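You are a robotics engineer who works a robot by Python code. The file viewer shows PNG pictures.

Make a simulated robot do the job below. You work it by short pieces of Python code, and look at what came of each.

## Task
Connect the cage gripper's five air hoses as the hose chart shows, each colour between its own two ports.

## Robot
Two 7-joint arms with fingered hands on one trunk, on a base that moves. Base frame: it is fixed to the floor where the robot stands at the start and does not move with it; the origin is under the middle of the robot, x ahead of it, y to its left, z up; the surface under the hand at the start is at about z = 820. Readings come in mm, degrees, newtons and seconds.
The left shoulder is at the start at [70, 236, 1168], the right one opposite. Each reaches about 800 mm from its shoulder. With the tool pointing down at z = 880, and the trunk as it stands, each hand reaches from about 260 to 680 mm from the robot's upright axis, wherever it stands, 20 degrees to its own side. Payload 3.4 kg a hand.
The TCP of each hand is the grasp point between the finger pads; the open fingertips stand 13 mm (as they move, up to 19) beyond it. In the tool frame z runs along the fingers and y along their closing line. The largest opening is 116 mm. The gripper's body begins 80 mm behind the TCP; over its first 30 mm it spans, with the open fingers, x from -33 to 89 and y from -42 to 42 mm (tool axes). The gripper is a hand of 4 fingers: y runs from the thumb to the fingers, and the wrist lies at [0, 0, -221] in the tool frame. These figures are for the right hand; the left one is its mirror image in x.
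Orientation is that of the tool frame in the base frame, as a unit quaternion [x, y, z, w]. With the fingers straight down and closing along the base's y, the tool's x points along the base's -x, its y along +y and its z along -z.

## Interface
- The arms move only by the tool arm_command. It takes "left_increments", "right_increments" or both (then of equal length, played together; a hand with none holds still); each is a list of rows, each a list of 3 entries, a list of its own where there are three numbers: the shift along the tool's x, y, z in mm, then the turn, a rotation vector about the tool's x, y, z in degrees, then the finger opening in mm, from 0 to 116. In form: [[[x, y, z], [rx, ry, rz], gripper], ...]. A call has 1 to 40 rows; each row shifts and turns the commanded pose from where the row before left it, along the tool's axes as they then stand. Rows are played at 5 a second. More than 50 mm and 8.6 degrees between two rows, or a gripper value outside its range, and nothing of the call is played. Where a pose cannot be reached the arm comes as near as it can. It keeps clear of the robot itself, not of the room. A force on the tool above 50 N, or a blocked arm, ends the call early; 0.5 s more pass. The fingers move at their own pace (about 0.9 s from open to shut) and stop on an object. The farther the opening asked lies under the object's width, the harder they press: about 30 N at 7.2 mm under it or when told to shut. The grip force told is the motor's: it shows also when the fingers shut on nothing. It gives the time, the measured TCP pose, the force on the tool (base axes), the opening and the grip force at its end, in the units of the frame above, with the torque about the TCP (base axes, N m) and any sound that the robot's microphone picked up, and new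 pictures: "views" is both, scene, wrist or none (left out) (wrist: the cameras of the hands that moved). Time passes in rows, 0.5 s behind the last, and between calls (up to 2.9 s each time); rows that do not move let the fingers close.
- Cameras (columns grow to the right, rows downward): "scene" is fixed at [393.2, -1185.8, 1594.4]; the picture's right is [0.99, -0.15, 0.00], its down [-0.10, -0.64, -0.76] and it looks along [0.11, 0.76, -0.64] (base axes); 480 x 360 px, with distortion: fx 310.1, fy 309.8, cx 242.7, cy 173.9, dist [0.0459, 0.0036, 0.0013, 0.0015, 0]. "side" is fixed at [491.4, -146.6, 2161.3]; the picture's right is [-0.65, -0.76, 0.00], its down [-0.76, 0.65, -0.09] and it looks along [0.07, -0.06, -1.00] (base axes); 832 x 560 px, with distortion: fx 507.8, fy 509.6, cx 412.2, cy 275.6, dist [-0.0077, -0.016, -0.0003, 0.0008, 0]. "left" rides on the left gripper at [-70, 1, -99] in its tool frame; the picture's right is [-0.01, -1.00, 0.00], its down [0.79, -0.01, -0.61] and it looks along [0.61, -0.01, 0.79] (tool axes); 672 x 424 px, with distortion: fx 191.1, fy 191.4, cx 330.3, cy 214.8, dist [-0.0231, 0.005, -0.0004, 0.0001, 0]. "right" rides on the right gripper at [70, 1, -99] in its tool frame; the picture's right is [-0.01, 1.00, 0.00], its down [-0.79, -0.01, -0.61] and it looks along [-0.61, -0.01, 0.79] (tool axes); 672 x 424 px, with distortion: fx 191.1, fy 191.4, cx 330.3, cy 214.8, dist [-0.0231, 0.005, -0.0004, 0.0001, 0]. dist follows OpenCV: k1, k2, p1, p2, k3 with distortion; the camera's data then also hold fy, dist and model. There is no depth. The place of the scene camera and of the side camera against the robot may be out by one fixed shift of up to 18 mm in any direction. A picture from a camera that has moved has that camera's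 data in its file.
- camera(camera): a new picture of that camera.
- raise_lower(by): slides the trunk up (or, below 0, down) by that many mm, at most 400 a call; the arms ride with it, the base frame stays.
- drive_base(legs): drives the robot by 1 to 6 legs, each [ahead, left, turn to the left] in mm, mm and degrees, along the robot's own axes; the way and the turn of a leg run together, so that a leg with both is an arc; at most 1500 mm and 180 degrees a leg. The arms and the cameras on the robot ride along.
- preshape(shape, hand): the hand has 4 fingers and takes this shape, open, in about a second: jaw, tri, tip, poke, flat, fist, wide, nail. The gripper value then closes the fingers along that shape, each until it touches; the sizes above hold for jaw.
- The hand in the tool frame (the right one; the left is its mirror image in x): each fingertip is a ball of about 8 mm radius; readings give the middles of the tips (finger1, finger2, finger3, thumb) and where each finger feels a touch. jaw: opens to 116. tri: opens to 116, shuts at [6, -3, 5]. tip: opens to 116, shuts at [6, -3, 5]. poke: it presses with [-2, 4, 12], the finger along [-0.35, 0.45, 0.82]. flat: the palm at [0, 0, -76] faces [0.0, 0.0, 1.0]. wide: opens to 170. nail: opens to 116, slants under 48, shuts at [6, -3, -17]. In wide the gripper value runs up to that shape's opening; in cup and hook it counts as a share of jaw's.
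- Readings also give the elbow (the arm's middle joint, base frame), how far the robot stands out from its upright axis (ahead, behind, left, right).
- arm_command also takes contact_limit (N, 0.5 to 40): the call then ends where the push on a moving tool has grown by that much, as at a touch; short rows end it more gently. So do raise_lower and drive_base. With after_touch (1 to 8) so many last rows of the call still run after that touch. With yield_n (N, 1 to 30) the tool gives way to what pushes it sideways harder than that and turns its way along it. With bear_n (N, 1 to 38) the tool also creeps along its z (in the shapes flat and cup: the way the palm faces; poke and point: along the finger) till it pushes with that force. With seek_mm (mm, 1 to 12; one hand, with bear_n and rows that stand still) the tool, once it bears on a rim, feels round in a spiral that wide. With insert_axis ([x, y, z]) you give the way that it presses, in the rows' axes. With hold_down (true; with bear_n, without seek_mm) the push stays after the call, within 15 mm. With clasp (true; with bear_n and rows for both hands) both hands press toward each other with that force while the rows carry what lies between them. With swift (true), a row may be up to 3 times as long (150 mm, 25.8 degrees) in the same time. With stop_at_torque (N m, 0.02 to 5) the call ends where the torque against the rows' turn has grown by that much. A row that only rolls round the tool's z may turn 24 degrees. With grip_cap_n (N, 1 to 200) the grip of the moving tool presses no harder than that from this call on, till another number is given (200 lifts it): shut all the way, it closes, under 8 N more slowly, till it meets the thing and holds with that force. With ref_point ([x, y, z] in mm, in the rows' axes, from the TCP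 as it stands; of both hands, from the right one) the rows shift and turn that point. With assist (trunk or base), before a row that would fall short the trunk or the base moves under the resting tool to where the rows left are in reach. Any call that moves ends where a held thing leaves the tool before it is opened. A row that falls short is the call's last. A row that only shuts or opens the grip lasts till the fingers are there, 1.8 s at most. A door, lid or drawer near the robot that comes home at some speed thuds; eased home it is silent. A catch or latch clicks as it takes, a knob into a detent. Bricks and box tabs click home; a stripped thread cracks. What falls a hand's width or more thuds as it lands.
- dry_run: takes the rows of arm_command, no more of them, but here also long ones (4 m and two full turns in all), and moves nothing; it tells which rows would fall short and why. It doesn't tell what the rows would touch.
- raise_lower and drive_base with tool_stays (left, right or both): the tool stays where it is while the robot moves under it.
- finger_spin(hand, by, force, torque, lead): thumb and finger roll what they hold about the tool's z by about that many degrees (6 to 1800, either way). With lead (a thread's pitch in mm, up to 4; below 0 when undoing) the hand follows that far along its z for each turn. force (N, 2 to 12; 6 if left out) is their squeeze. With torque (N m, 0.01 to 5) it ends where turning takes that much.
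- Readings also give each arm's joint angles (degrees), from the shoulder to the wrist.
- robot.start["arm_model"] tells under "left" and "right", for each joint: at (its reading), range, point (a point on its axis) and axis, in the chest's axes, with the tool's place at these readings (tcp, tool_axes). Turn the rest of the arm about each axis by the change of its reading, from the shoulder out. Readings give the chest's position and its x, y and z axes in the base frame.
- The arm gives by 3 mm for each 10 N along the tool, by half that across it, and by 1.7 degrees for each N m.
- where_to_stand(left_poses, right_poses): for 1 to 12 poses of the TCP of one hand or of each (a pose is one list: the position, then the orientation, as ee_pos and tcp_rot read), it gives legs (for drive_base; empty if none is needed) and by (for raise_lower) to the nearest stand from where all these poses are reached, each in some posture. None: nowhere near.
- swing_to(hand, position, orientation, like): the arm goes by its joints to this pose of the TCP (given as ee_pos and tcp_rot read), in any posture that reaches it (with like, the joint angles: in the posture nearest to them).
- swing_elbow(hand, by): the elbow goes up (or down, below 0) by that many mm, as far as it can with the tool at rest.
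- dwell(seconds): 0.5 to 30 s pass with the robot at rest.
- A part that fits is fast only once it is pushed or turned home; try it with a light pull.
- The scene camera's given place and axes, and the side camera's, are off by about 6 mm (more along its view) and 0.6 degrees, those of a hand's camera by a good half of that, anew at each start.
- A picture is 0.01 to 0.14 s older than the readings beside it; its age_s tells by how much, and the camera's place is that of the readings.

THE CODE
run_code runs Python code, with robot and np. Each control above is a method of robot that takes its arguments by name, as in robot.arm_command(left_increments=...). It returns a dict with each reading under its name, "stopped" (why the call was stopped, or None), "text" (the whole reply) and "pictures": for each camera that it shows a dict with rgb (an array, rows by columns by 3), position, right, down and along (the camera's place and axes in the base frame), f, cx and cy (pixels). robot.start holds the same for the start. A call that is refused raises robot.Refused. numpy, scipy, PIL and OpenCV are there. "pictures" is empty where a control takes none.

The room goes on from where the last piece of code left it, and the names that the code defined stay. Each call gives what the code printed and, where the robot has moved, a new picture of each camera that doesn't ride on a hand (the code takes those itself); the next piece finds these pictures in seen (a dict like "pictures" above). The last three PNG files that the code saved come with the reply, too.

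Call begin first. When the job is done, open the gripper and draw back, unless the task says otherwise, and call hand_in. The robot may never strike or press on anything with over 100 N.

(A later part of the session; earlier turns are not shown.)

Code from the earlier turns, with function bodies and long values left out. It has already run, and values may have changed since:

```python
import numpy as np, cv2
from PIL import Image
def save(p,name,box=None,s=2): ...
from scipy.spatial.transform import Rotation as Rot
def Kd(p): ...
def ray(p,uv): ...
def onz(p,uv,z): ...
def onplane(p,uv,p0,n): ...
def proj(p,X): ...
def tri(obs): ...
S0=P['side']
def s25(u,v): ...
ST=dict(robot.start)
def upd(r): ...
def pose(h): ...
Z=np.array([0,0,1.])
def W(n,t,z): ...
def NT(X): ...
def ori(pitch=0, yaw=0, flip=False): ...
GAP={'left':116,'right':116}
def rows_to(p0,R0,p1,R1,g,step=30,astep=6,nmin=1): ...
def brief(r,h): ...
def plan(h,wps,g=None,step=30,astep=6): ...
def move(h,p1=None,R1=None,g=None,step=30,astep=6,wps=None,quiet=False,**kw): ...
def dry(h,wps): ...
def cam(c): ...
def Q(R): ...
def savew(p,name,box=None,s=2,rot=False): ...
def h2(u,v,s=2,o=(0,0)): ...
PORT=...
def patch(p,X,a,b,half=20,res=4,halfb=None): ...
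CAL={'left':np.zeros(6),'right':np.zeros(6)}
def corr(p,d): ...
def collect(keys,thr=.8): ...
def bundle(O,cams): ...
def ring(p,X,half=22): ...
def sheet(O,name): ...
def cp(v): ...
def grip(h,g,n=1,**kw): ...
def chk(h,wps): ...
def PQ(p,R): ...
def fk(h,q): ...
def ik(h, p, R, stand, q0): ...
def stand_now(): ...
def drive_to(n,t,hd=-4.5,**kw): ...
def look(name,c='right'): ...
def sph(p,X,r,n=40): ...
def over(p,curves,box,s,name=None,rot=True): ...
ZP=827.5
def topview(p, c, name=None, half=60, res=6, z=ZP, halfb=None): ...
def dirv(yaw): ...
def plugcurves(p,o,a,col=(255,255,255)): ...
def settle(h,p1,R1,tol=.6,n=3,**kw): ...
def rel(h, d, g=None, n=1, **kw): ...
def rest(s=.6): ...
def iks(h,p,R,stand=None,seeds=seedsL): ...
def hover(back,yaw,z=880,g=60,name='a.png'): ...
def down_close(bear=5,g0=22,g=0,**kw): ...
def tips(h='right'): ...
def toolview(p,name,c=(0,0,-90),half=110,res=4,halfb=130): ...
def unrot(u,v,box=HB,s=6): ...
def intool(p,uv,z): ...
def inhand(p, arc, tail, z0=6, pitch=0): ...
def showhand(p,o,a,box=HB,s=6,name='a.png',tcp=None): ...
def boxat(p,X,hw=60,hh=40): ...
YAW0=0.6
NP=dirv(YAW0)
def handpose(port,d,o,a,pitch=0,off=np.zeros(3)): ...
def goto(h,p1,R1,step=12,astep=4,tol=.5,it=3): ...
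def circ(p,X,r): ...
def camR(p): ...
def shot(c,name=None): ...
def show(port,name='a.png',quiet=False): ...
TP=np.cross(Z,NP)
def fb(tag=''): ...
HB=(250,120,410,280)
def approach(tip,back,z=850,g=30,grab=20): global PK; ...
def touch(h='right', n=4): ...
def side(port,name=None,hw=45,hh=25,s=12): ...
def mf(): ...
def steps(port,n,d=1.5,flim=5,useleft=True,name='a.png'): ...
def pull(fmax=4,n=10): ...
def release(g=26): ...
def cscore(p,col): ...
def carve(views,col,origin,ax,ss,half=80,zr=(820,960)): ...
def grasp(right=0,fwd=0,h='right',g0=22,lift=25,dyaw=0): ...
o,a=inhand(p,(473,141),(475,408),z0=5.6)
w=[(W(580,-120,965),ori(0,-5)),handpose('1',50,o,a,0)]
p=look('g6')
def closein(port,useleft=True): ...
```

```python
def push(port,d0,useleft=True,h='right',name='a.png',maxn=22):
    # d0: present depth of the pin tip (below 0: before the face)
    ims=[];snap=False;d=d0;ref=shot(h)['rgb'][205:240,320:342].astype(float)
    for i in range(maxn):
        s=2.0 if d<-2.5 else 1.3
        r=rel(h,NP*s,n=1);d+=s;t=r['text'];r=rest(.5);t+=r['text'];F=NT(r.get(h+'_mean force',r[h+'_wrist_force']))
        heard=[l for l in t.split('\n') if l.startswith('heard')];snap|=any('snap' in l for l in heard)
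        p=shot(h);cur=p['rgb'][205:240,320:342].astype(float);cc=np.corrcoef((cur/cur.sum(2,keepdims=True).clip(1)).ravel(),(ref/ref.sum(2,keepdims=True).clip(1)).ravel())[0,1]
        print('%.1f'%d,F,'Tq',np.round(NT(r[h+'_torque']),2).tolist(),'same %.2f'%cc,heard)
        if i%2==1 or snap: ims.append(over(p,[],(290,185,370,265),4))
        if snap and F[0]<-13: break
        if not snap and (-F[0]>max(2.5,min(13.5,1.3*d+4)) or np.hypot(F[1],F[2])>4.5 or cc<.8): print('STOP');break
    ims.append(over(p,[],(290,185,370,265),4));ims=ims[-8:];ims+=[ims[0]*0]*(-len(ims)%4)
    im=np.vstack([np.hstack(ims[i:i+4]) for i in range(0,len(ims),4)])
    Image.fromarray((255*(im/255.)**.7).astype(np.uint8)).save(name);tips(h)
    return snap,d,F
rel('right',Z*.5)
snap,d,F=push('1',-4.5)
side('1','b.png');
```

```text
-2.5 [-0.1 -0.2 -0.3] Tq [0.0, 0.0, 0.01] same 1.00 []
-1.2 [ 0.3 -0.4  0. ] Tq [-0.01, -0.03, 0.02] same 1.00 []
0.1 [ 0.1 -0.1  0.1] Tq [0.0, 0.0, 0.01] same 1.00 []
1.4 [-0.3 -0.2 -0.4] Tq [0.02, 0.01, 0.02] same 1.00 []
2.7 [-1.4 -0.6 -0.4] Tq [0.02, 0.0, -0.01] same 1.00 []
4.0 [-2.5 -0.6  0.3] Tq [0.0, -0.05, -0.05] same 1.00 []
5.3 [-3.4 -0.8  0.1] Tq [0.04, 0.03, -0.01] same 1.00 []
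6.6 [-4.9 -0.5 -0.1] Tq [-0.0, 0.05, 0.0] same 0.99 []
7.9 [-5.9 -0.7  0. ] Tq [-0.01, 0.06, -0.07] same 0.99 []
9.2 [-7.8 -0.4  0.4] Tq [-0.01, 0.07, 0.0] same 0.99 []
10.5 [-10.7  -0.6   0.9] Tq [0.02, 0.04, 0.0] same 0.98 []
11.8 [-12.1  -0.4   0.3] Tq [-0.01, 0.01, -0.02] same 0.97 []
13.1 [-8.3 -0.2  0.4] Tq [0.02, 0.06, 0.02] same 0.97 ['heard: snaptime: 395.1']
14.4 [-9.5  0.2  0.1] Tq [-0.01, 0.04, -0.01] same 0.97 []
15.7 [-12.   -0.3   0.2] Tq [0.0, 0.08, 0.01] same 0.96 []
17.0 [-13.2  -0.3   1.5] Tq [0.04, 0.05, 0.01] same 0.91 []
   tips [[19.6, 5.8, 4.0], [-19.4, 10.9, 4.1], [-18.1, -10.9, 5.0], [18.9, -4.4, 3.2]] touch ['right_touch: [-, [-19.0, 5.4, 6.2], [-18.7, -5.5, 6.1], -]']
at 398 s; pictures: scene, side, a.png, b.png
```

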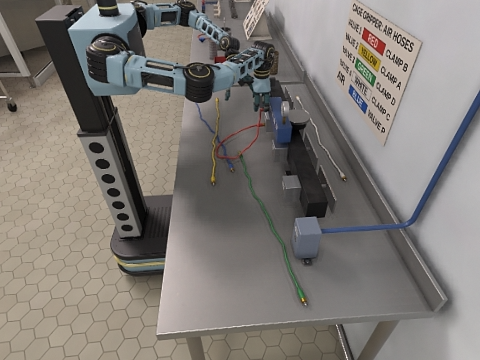

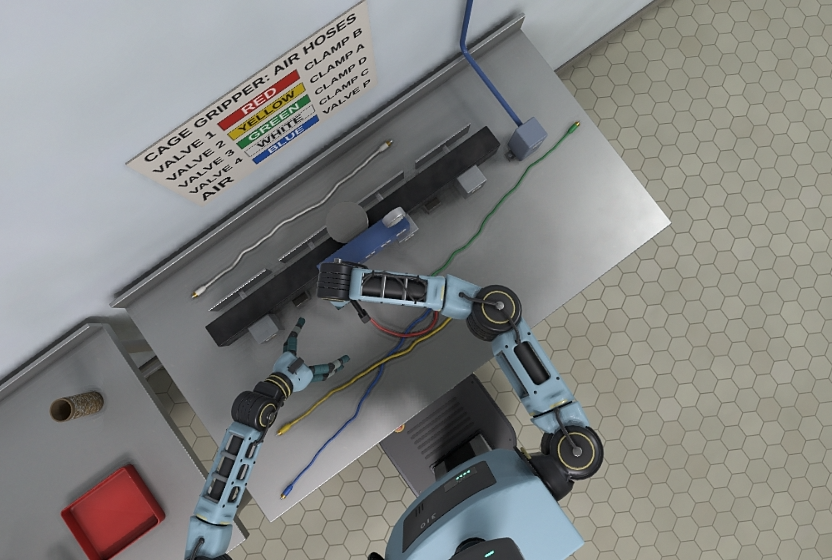

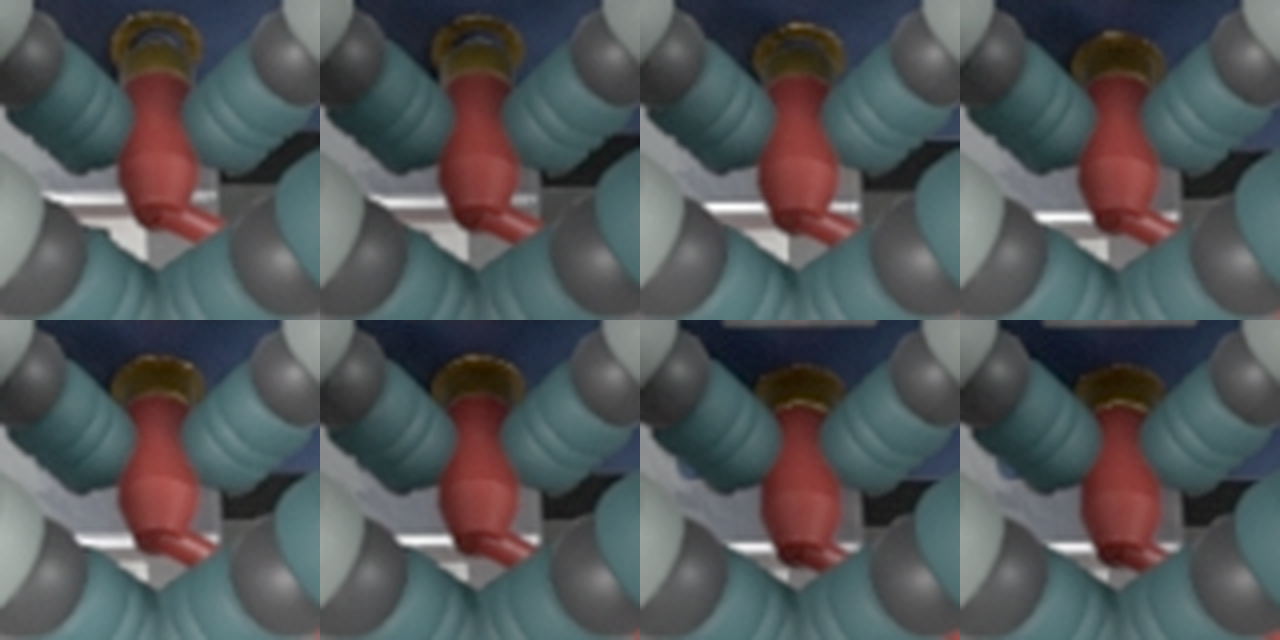

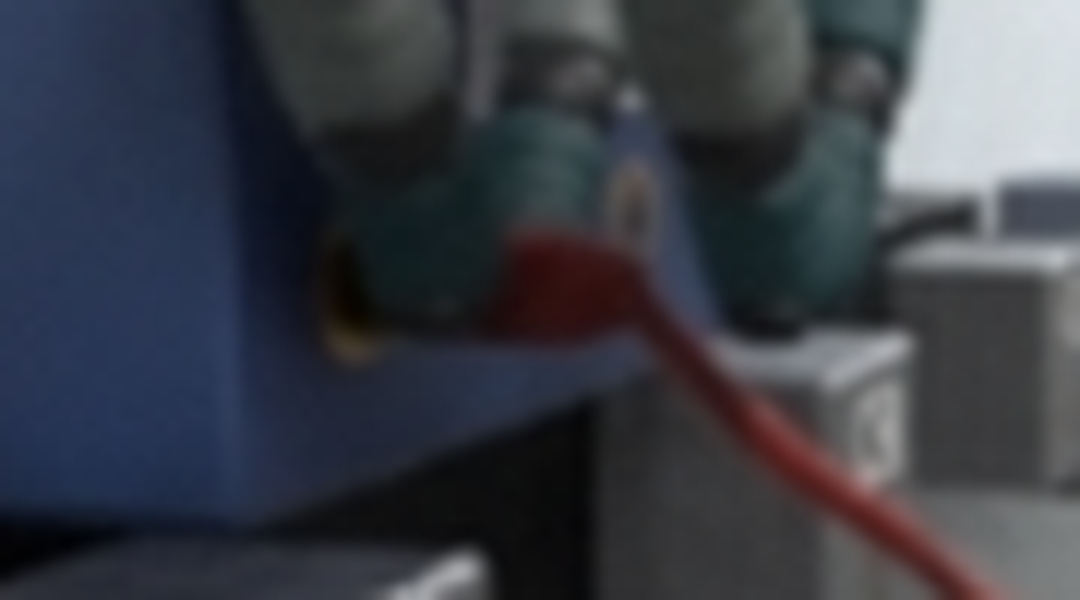

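```python
def pull(h='right',fmax=3.5,n=10):
    for i in range(n):
        F=NT(ST[h+'_wrist_force']);r=rel(h,-NP*(2 if F[0]<-5 else 1.0),n=1);r=rest(.5);F=NT(r.get(h+'_mean force',r[h+'_wrist_force']));print('pull',F,end='; ')
        if F[0]>fmax: break
    print();return F
def release(h='right',g=26):
    rel(h,NP*1.5,n=1);r=grip(h,g,4);print('released F',NT(r[h+'_wrist_force']))
    r=rel(h,-NP*8+Z*30,n=5,contact_limit=5);print(r['stopped'])
pull();release()
move('right',W(540,-80,1040),ori(0,0),g=116);rest()
p=look('x');savew(p,'a.png',rot=True)
pl=look('cl','left');savew(pl,'b.png',rot=True)
```

```text
pull [-6.7 -0.6  3. ]; pull [-0.9  0.3  2.9]; pull [0.4 0.2 2.6]; pull [ 2.7 -0.1  2.4]; pull [3.5 0.2 1.7]; pull [ 3.3 -0.   2.3]; pull [ 3.1 -0.5  2.2]; pull [ 3.4 -0.2  2.9]; pull [ 3.3 -0.4  3.4]; pull [2.5 0.2 3.7]; 
released F [-0.3  0.6 -0.3]
None
right t=414 NT [ 539.7  -79.9 1040. ] F [0.2 1.1 0. ] gap 116.2 gf 0.1 stop None J [  80   35  -72  102   84 -103  -24]
    err 0.3 mm 0.1 deg
x C(0.9,1.2) 2(0.5,1.4) 3(0.8,1.2) 4(0.8,0.9)
cl
at 415 s; pictures: scene, side, a.png, b.png
```

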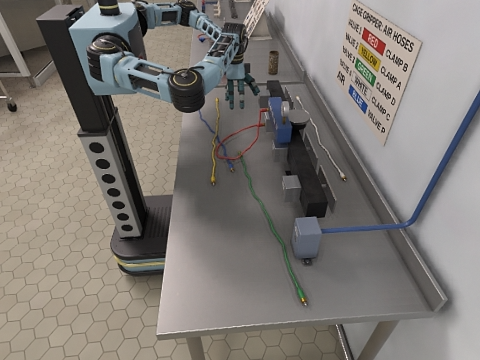

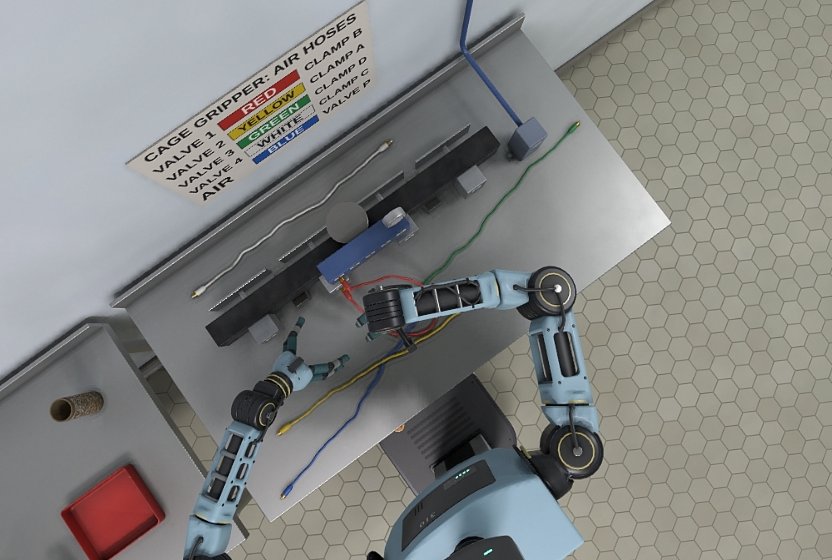

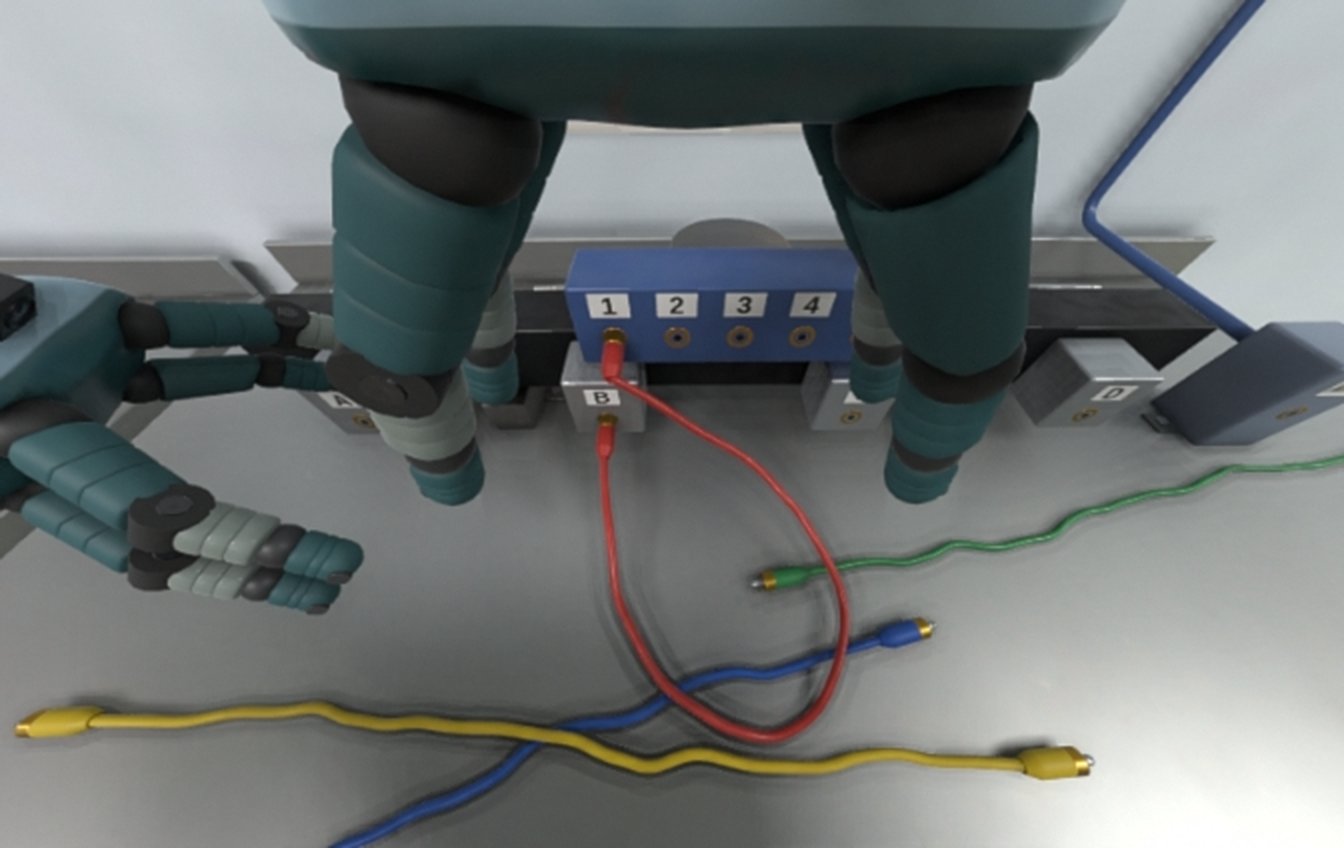

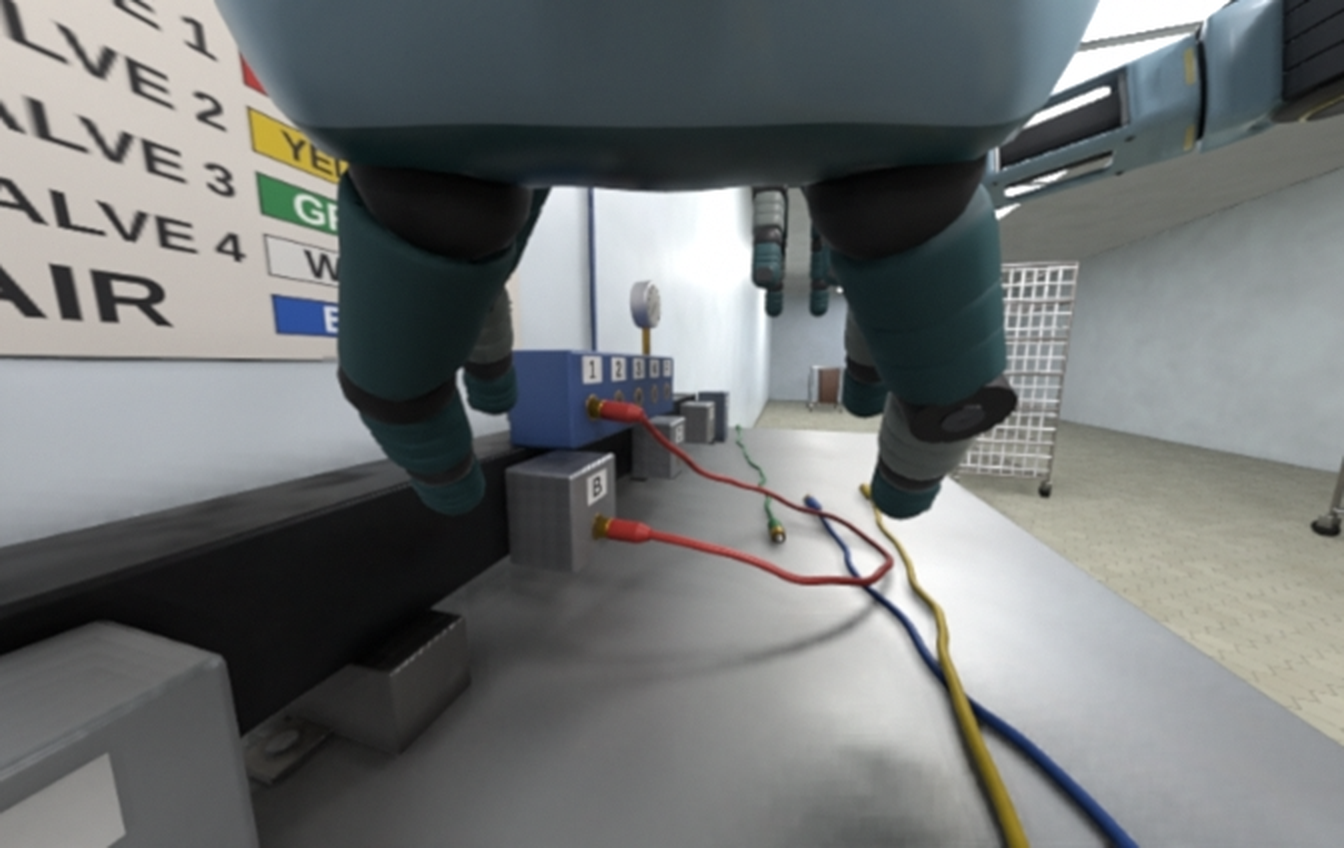

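```python
savew(pl,'a.png',(340,135,400,235),10,True)
print(NT(onz(p,(672-.5-1060/2,424-.5-762/2),ZP)),NT(onz(p,(672-.5-60/2,424-.5-722/2),ZP)))
tests={'yL':(W(460,310,834),ori(0,95)),'yLup':(W(470,300,900),ori(0,90)),'A':(W(630,191,882),ori(0,0)),'yR':(W(445,-270,834),ori(0,-90)),'2':(W(640,-75,962),ori(0,0))}
for stand in[(150,100,1225,0),(140,100,1190,0)]:
    print(stand)
    for k,(p_,R) in tests.items():
        q,e,m,el=ik('right',p_,R,stand,np.array([80,30,-90,100,85,-85,-30.]));print('  ',k,q.round(),'e %.1f m %.0f'%(e,m),el.round())
```

```text
[ 441.7 -307.3  827.5] [462.6 316.6 827.5]
(150, 100, 1225, 0)
   yL [ 55. -23. -90.  62.  55. -85. -99.] e 6.8 m 0 [ 415.   -1. 1087.]
   yLup [ 72. -23. -95.  67.  74. -86. -89.] e 0.0 m 0 [ 447.   -3. 1151.]
   A [ 74.  -8. -91.  55.  77. -82. -26.] e 0.0 m 15 [ 474.  -66. 1153.]
   yR [ 11.  94. -49. 126.  69. -57.  40.] e 0.0 m 18 [ 236. -409. 1229.]
   2 [ 88.  43. -95.  96.  88. -84. -37.] e 0.0 m 31 [ 437. -300. 1217.]
(140, 100, 1190, 0)
   yL [ 62. -23. -90.  64.  62. -87. -98.] e 5.8 m 0 [ 420.   -1. 1077.]
   yLup [ 80. -23. -94.  68.  82. -86. -89.] e 0.0 m 0 [ 445.   -3. 1147.]
   A [ 79.  -9. -92.  54.  82. -84. -27.] e 0.0 m 14 [ 469.  -65. 1141.]
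   yR [ 16.  98. -48. 128.  75. -61.  38.] e 0.0 m 16 [ 222. -408. 1211.]
   2 [ 94.  42. -97.  94.  93. -86. -38.] e 0.0 m 29 [ 430. -295. 1204.]
at 415 s; pictures: a.png
```

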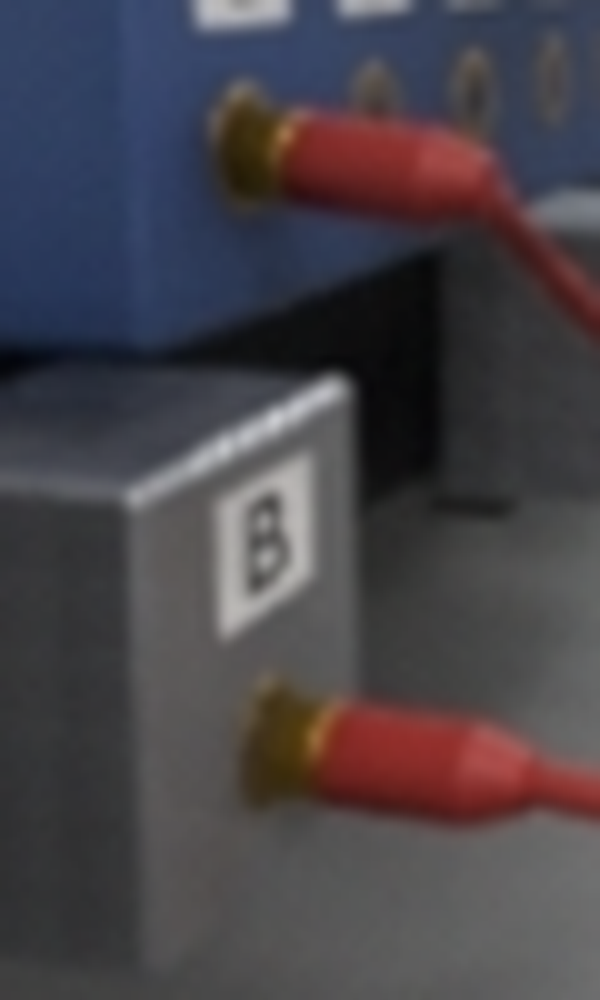

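```python
for stand in[(100,80,1225,20),(90,70,1225,25)]:
    print(stand)
    for k,(p_,R) in tests.items():
        q,e,m,el=ik('right',p_,R,stand,np.array([80,30,-90,100,85,-85,-30.]));print('  ',k,q.round(),'e %.1f m %.0f'%(e,m),el.round())
# base outline and table leg from the first pictures
for uv in[(396,452),(420,410),(470,376),(490,383),(535,440),(533,462),(440,512)]: print(uv,onz(S0,uv,230))
```

```text
(100, 80, 1225, 20)
   yL [ 67.  -4. -94.  69.  69. -80. -89.] e 0.0 m 19 [ 462.   12. 1118.]
   yLup [ 79.   0. -96.  78.  81. -82. -81.] e 0.0 m 23 [ 487.   -0. 1171.]
   A [ 76.  18. -91.  69.  79. -80. -19.] e 0.0 m 35 [ 509.  -83. 1160.]
   yR [ 30. 114. -84. 128.  73. -38.  44.] e 0.0 m 16 [ 296. -377. 1299.]
   2 [ 81.  69. -87. 104.  86. -86. -35.] e 0.0 m 29 [ 443. -306. 1208.]
(90, 70, 1225, 25)
   yL [ 68.   2. -94.  71.  70. -79. -88.] e 0.0 m 25 [ 472.   13. 1122.]
   yLup [ 80.   6. -96.  80.  81. -81. -80.] e 0.0 m 29 [ 495.    1. 1173.]
   A [ 76.  24. -90.  72.  80. -80. -17.] e 0.0 m 35 [ 516.  -86. 1161.]
   yR [ 21. 118. -82. 129.  74. -30.  48.] e 0.0 m 15 [ 328. -359. 1322.]
   2 [ 76.  76. -82. 106.  85. -86. -35.] e 0.0 m 29 [ 444. -308. 1207.]
(396, 452) [163.  215.7 230. ]
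(420, 410) [220.5  48.4 230. ]
(470, 376) [ 192.7 -175.5  230. ]
(490, 383) [ 124.3 -215.3  230. ]
(535, 440) [-141.2 -204.1  230. ]
(533, 462) [-195.7 -145.4  230. ]
(440, 512) [-105.8  233.   230. ]
at 415 s; pictures: none, as the robot has not moved
```

```python
w=[(W(520,250,1050),ori(30,-85,True)),(W(500,440,1080),ori(20,-90,True))]
if chk('left',w): move('left',wps=w)
move('right',W(500,-80,1060),ori(0,10),quiet=True)
drive_to(100,80,15.15)
brief(ST,'left');brief(ST,'right')
w=[(W(470,200,960),ori(0,70)),(W(462,300,885),ori(0,93))]
if chk('right',w): move('right',wps=w,g=60)
rest();p=look('hv');topview(p,W(462,310,0),'a.png',50,8);
```

```text
left t=418 NT [ 499.8  440.2 1076.8] F [ 0.1 -0.3  0.3] gap 115.1 gf 0.0 stop None J [ 94  86 -85  95 -69  95  12]
    err 3.2 mm 0.4 deg
base [98.6 80.4  0. ] 15.0 None
left t=421 NT [ 356.8  606.2 1078.7] F [ 1.  -0.5 -0.3] gap 115.1 gf 0.0 stop None J [ 94  86 -85  95 -69  95  12]
right t=421 NT [ 532.6  115.9 1060.4] F [-0.4  0.7  0.1] gap 116.2 gf 0.0 stop None J [  83   39  -73  112   89 -104  -27]
right t=424 NT [460.9 300.9 885.7] F [-0.6 -0.8 -0.1] gap 59.6 gf 0.0 stop None J [ 71   0 -91  78  72 -85 -84]
    err 1.6 mm 0.3 deg
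hv
at 425 s; pictures: scene, side, a.png
```

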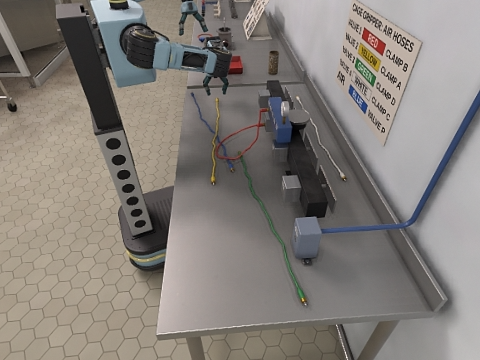

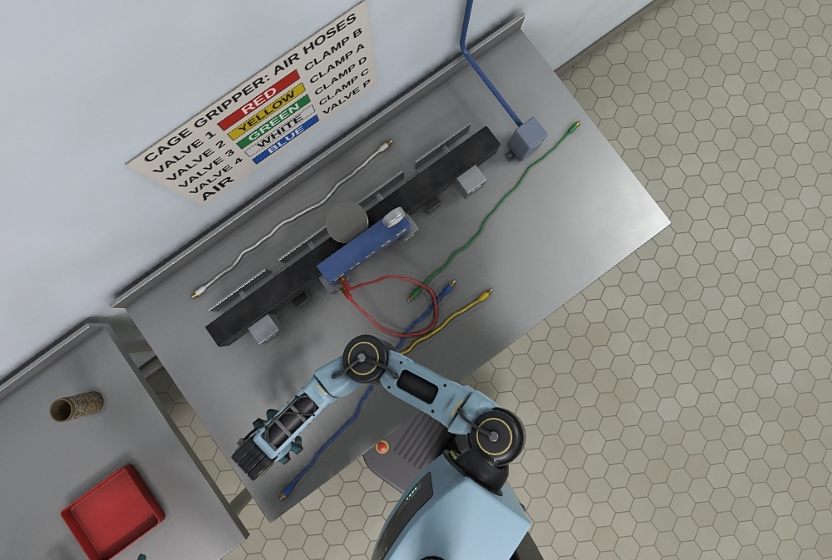

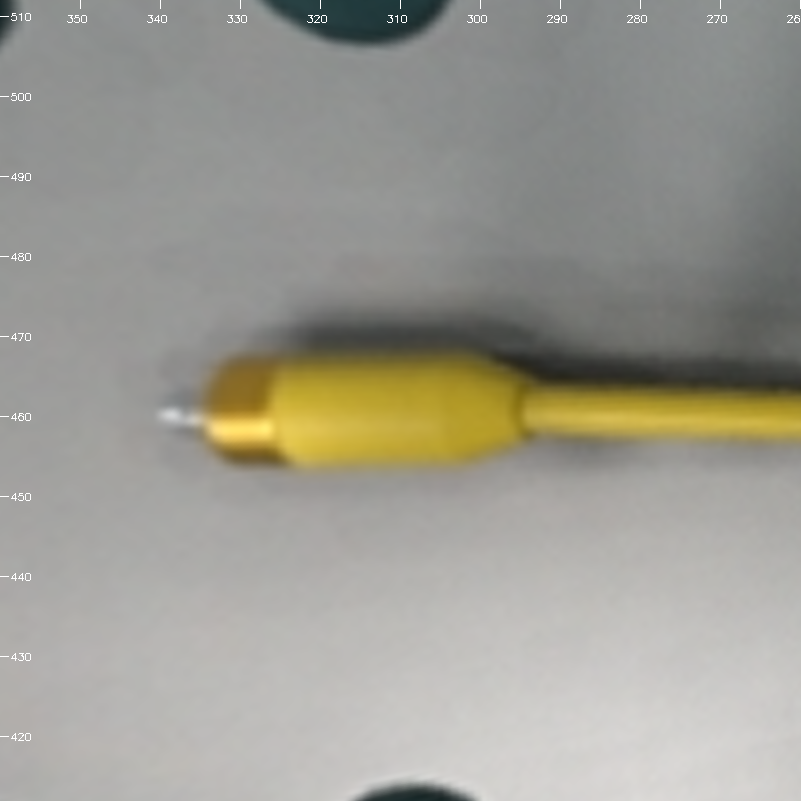

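```python
def grasp(right=0,fwd=0,h='right',g0=22,lift=25,cap=24):
    n_=dirv(PK['yaw']);l_=np.cross(Z,n_)
    rel(h,-l_*right+n_*fwd-Z*8,n=3);r=rel(h,-Z*7,n=3)
    r=grip(h,g0,8,bear_n=14);brief(r,h)
    if r[h+'_wrist_force'][2]<9: r=grip(h,g0,6,bear_n=14);brief(r,h)
    r=grip(h,0,8,bear_n=14,grip_cap_n=8);tips(h)
    r=grip(h,0,6,bear_n=14,grip_cap_n=cap);brief(r,h)
    p=shot(h,'g4');p=corr(p,CAL[h]);z0=p['tcp'][0][2]-827.4;print('z0 from camera %.1f from reading %.1f'%(z0,ST[h+'_ee_pos'][2]-827.4))
    rel(h,Z*lift,n=5);touch(h)
    p=look('g5',h);over(p,[],HB,6,'b.png');return p
def autograsp(tip,back,grab=20,g=30,**kw):
    p=approach(tip,back,g=g,grab=grab);tp,tR=p['tcp'];d=tR.T@(PK['tcp']-tp);print('offset',d)
    return grasp(-d[1],-d[0],**kw)
p=autograsp((460.6,340),(460.9,294.5))
```

```text
yaw 90.4 len 45.5
g2 
offset [-0.3 -0.8 22.5]
right t=431 NT [463.5 291.9 834.5] F [-1.2 -2.2 15.5] gap 22.5 gf 0.1 stop None J [ 67   0 -95  74  69 -79 -83]
   > right_touch: [[18.1, 21.1, 13.5], [-18.5, 20.9, 13.7], [-18.6, -20.3, 13.8], [20.6, -22.1, 13.9]]
   tips [[18.7, 9.3, 5.5], [-18.5, 13.5, 4.9], [-18.7, -11.2, 4.5], [19.4, -9.3, 4.2]] touch ['right_touch: [[15.9, 10.1, 14.4], [-18.9, 7.7, 5.9], [-18.7, -6.0, 5.7], [15.8, -9.9, 14.2]]']
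right t=434 NT [461.7 292.4 834.6] F [ 1.3 -0.4 13.9] gap 2.1 gf 24.0 stop None J [ 67   0 -95  74  69 -80 -83]
   > right_touch: [-, [-19.0, 7.7, 5.7], [-18.6, -5.6, 6.0], [16.7, -8.3, 13.9]]
z0 from camera 7.4 from reading 7.2
  touch [[nan, nan, nan], [-18.8, 8.1, 6.2], [-19.3, -5.9, 6.2], [nan, nan, nan]] tips [[19.1, 8.2, 5.8], [-18.5, 12.1, 4.1], [-18.8, -10.1, 3.7], [19.4, -9.3, 4.2]] gap 1.8 24.0
g5
at 437 s; pictures: scene, side, a.png, b.png
```

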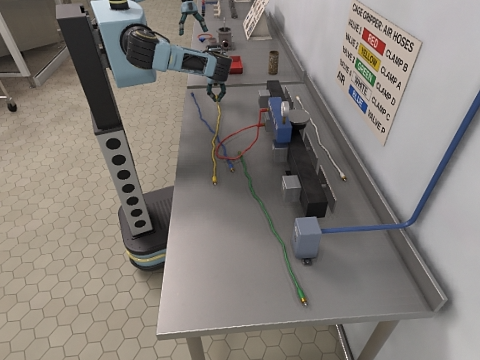

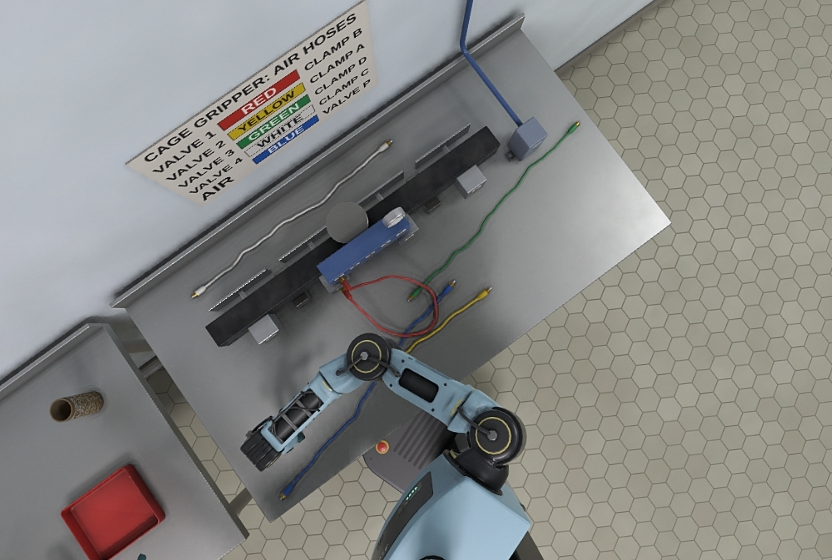

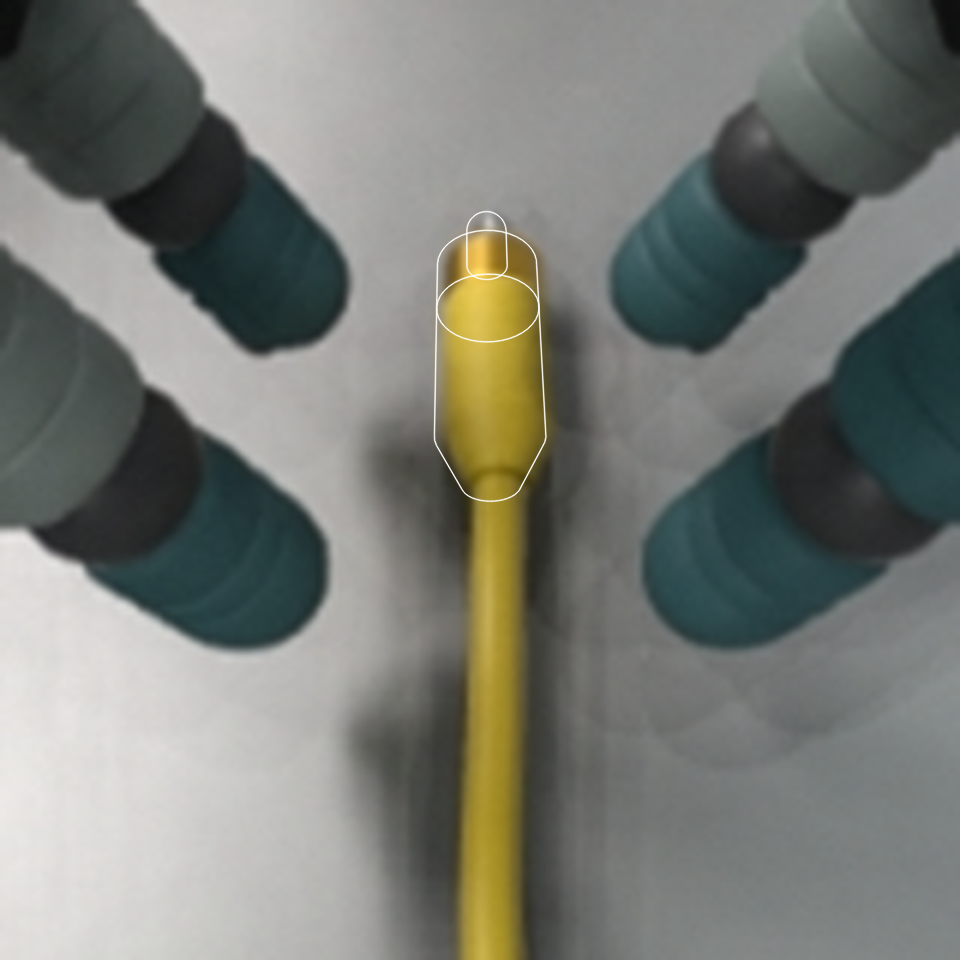

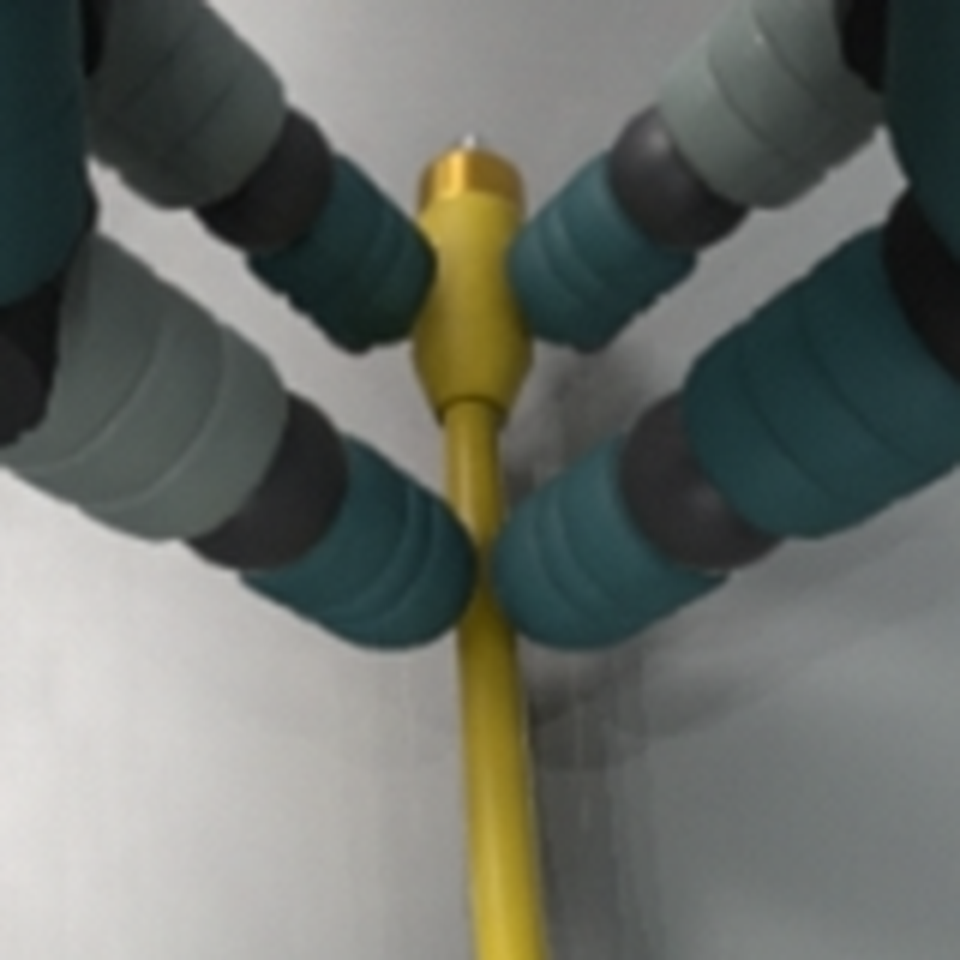

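```python
def turn(h,R1):
    R=pose(h)[1];rv=Rot.from_matrix(R.T@R1).as_rotvec(degrees=True);n=int(np.ceil(np.linalg.norm(rv)/4))
    return upd(robot.arm_command(**{h+'_increments':[[[0,0,0],[float(x) for x in rv/n],float(GAP[h])]]*n}))
def regrip(h='right',cap=20,bear=14,g0=22,lift=25):
    r=grip(h,g0,8,bear_n=bear);brief(r,h)
    if r[h+'_wrist_force'][2]<bear*.65: r=grip(h,g0,6,bear_n=bear);brief(r,h)
    r=grip(h,0,8,bear_n=bear,grip_cap_n=8);tips(h)
    r=grip(h,0,6,bear_n=bear,grip_cap_n=cap);brief(r,h)
    p=shot(h,'g4');p=corr(p,CAL[h]);tp,tR=p['tcp'];print('z0 at front tips %.1f'%((tp-tR[:,0]*19)[2]-827.4),'pitch %.1f'%np.degrees(np.arcsin(-tR[2,0])))
    rel(h,Z*lift,n=5);touch(h)
    p=look('g5',h);over(p,[],HB,6,'b.png');return p
rel('right',-Z*20,n=5,contact_limit=3);rest();brief(ST,'right')
grip('right',24,4);turn('right',ori(-2,90.4));rest()
p=look('x');over(p,[],HB,6,'a.png')
p=regrip()
```

```text
right t=440 NT [462.3 292.7 834. ] F [ 0.8 -0.   2.2] gap 1.8 gf 23.4 stop None J [ 67   0 -95  75  69 -80 -83]
   > right_touch: [-, [-19.0, 8.1, 6.3], [-18.7, -5.8, 5.7], -]
x 
right t=446 NT [461.4 292.  834.5] F [ 0.3 -0.6 15.1] gap 22.3 gf 0.0 stop None J [ 67  -1 -95  73  69 -80 -84]
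   > right_touch: [-, [-22.4, 21.6, 13.6], [-22.6, -21.2, 13.7], [13.8, -23.6, 13.7]]
   tips [[18.3, 8.4, 5.2], [-19.5, 15.3, 4.5], [-18.8, -10.2, 3.8], [18.9, -8.3, 5.4]] touch ['right_touch: [[14.9, 9.7, 15.3], [-20.6, 12.5, 9.4], [-19.3, -4.9, 4.3], [13.7, -8.8, 13.7]]']
right t=449 NT [461.4 291.8 834.2] F [ 0.5 -0.5 13.9] gap 1.2 gf 19.7 stop None J [ 67  -1 -95  73  70 -81 -84]
   > right_touch: [[14.7, 8.2, 13.0], [-19.5, 10.9, 6.7], [-17.4, -4.0, 4.7], [13.8, -8.8, 13.8]]
z0 at front tips 6.8 pitch -1.6
  touch [[nan, nan, nan], [-19.0, 9.0, 5.2], [-17.8, -4.6, 5.1], [nan, nan, nan]] tips [[19.1, 8.4, 5.1], [-18.5, 13.6, 3.6], [-19.5, -9.2, 3.9], [18.9, -8.3, 5.4]] gap 1.1 20.2
g5
at 453 s; pictures: scene, side, a.png, b.png
```

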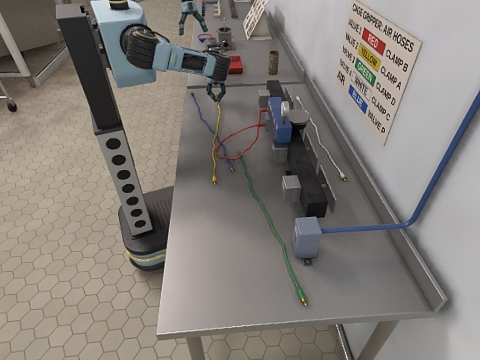

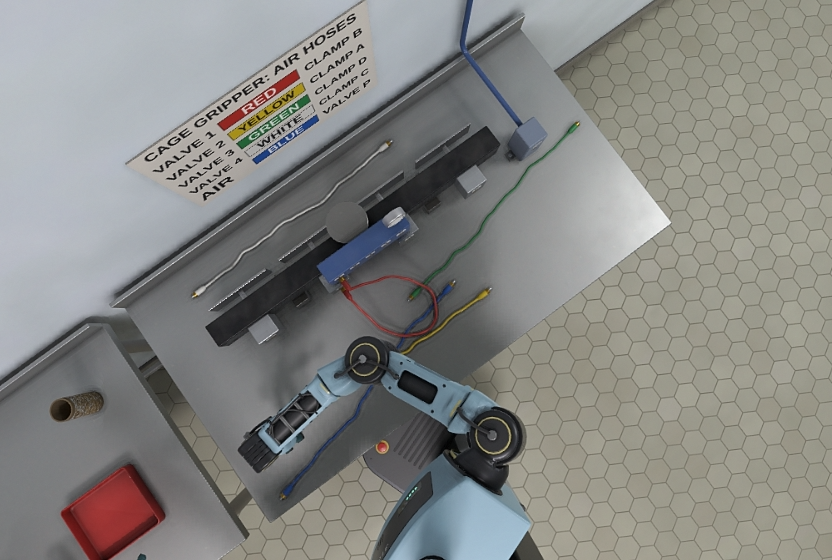

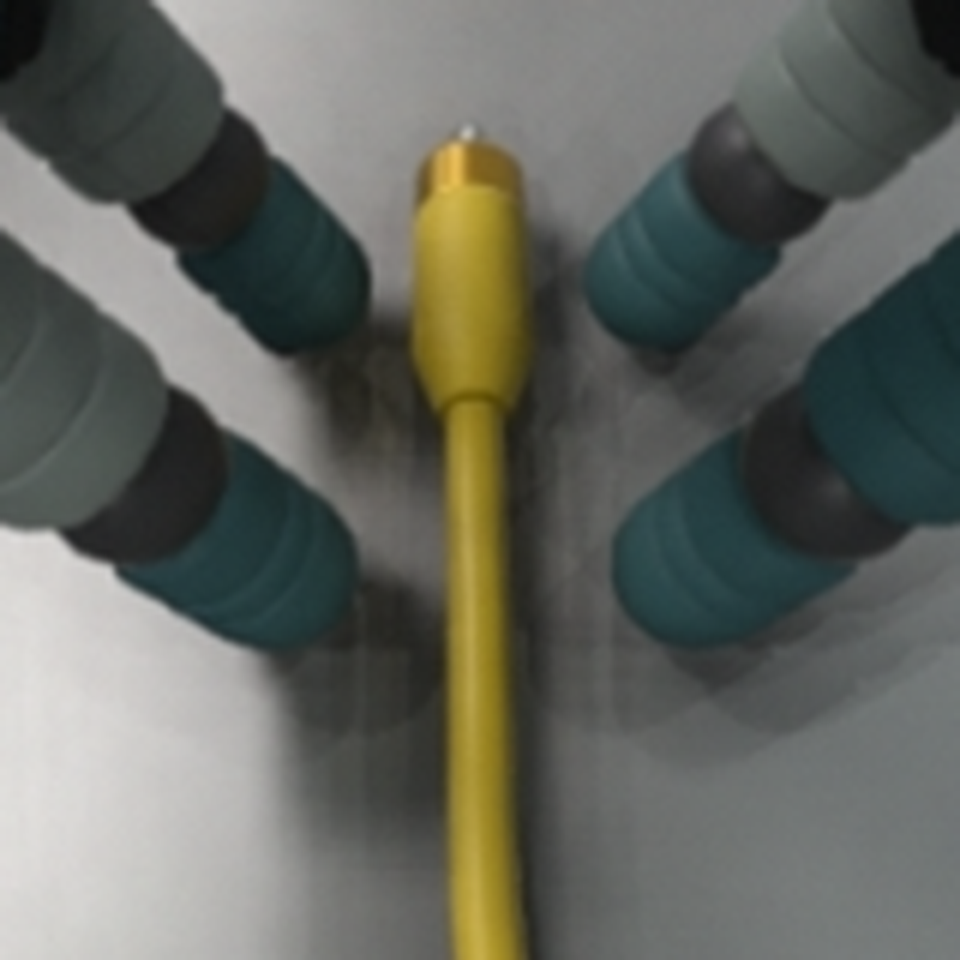

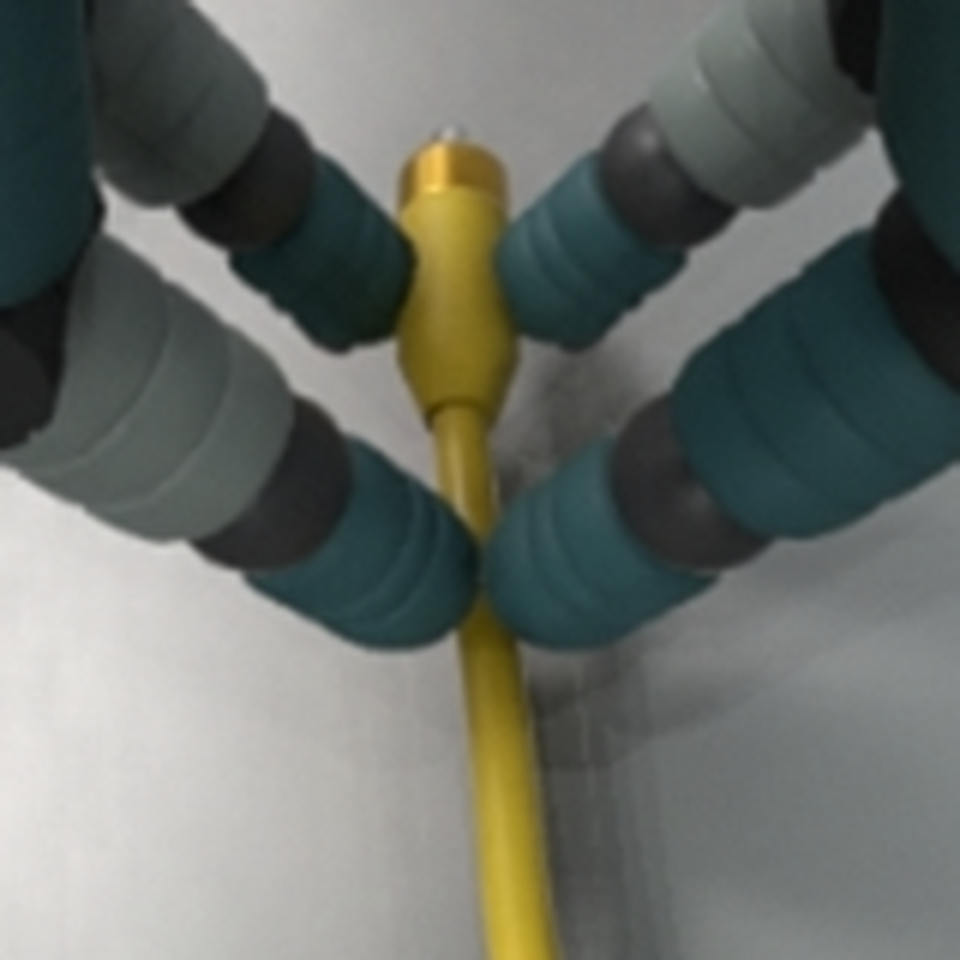

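```python
o,a=inhand(p,(453,141),(458,418),z0=6.0,pitch=1.6)
def handpose(port,d,o,a,pitch=0,off=np.zeros(3)):
    yaw=YAW0-np.degrees(np.arctan2(a[1],-a[0]));R=ori(pitch+np.degrees(np.arcsin(a[2])),yaw)
    tipw=PORT[port]+off-NP*(d-9.5)
    return tipw-R@(o+a*9.5),R
CURP='A'
w=[(W(500,270,885),ori(-1.5,65)),(W(550,215,885),ori(-1.5,25)),handpose('A',50,o,a,0)]
if chk('right',w): move('right',wps=w,step=12,astep=5,contact_limit=5)
w=[(W(500,450,1000),ori(35,-80,True)),(W(570,320,890),ori(45,-72,True))]
if chk('left',w): move('left',wps=w)
rest()
p=look('g6');over(p,plugcurves(p,p['tcp'][0]+p['tcp'][1]@o,p['tcp'][1]@a),HB,6,'b.png');savew(p,'c.png',rot=True)
e=show('A',None)
side('A','a.png',70,30,9);
```

```text
front [-37.5   3.6   5.5] tail [-1.7  2.9  6.5] len 35.8 yaw 1.0
right t=460 NT [574.6 185.9 882. ] F [ 0.2 -0.3 -1. ] gap 0.8 gf 19.4 stop None J [ 67  23 -81  84  70 -88 -10]
   > right_touch: [-, [-18.5, 8.8, 5.1], [-18.9, -4.4, 5.4], -]
    err 1.9 mm 0.2 deg
left t=463 NT [570.4 319.9 889.7] F [0.2 0.5 0.9] gap 115.1 gf 0.0 stop None J [ 68  38 -89  76 -59  52  16]
   > right_touch: [-, [-19.1, 8.6, 5.4], [-19.6, -4.6, 5.3], -]
    err 0.5 mm 0.2 deg
g6 A(2.6,-0.1)
cur A(2.6,-0.0)
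pin tip - ring [-40.8  -2.6  -1.4] score 0.99 yaw 0.8 pitch -0.1
at 465 s; pictures: scene, side, b.png, c.png, a.png
```

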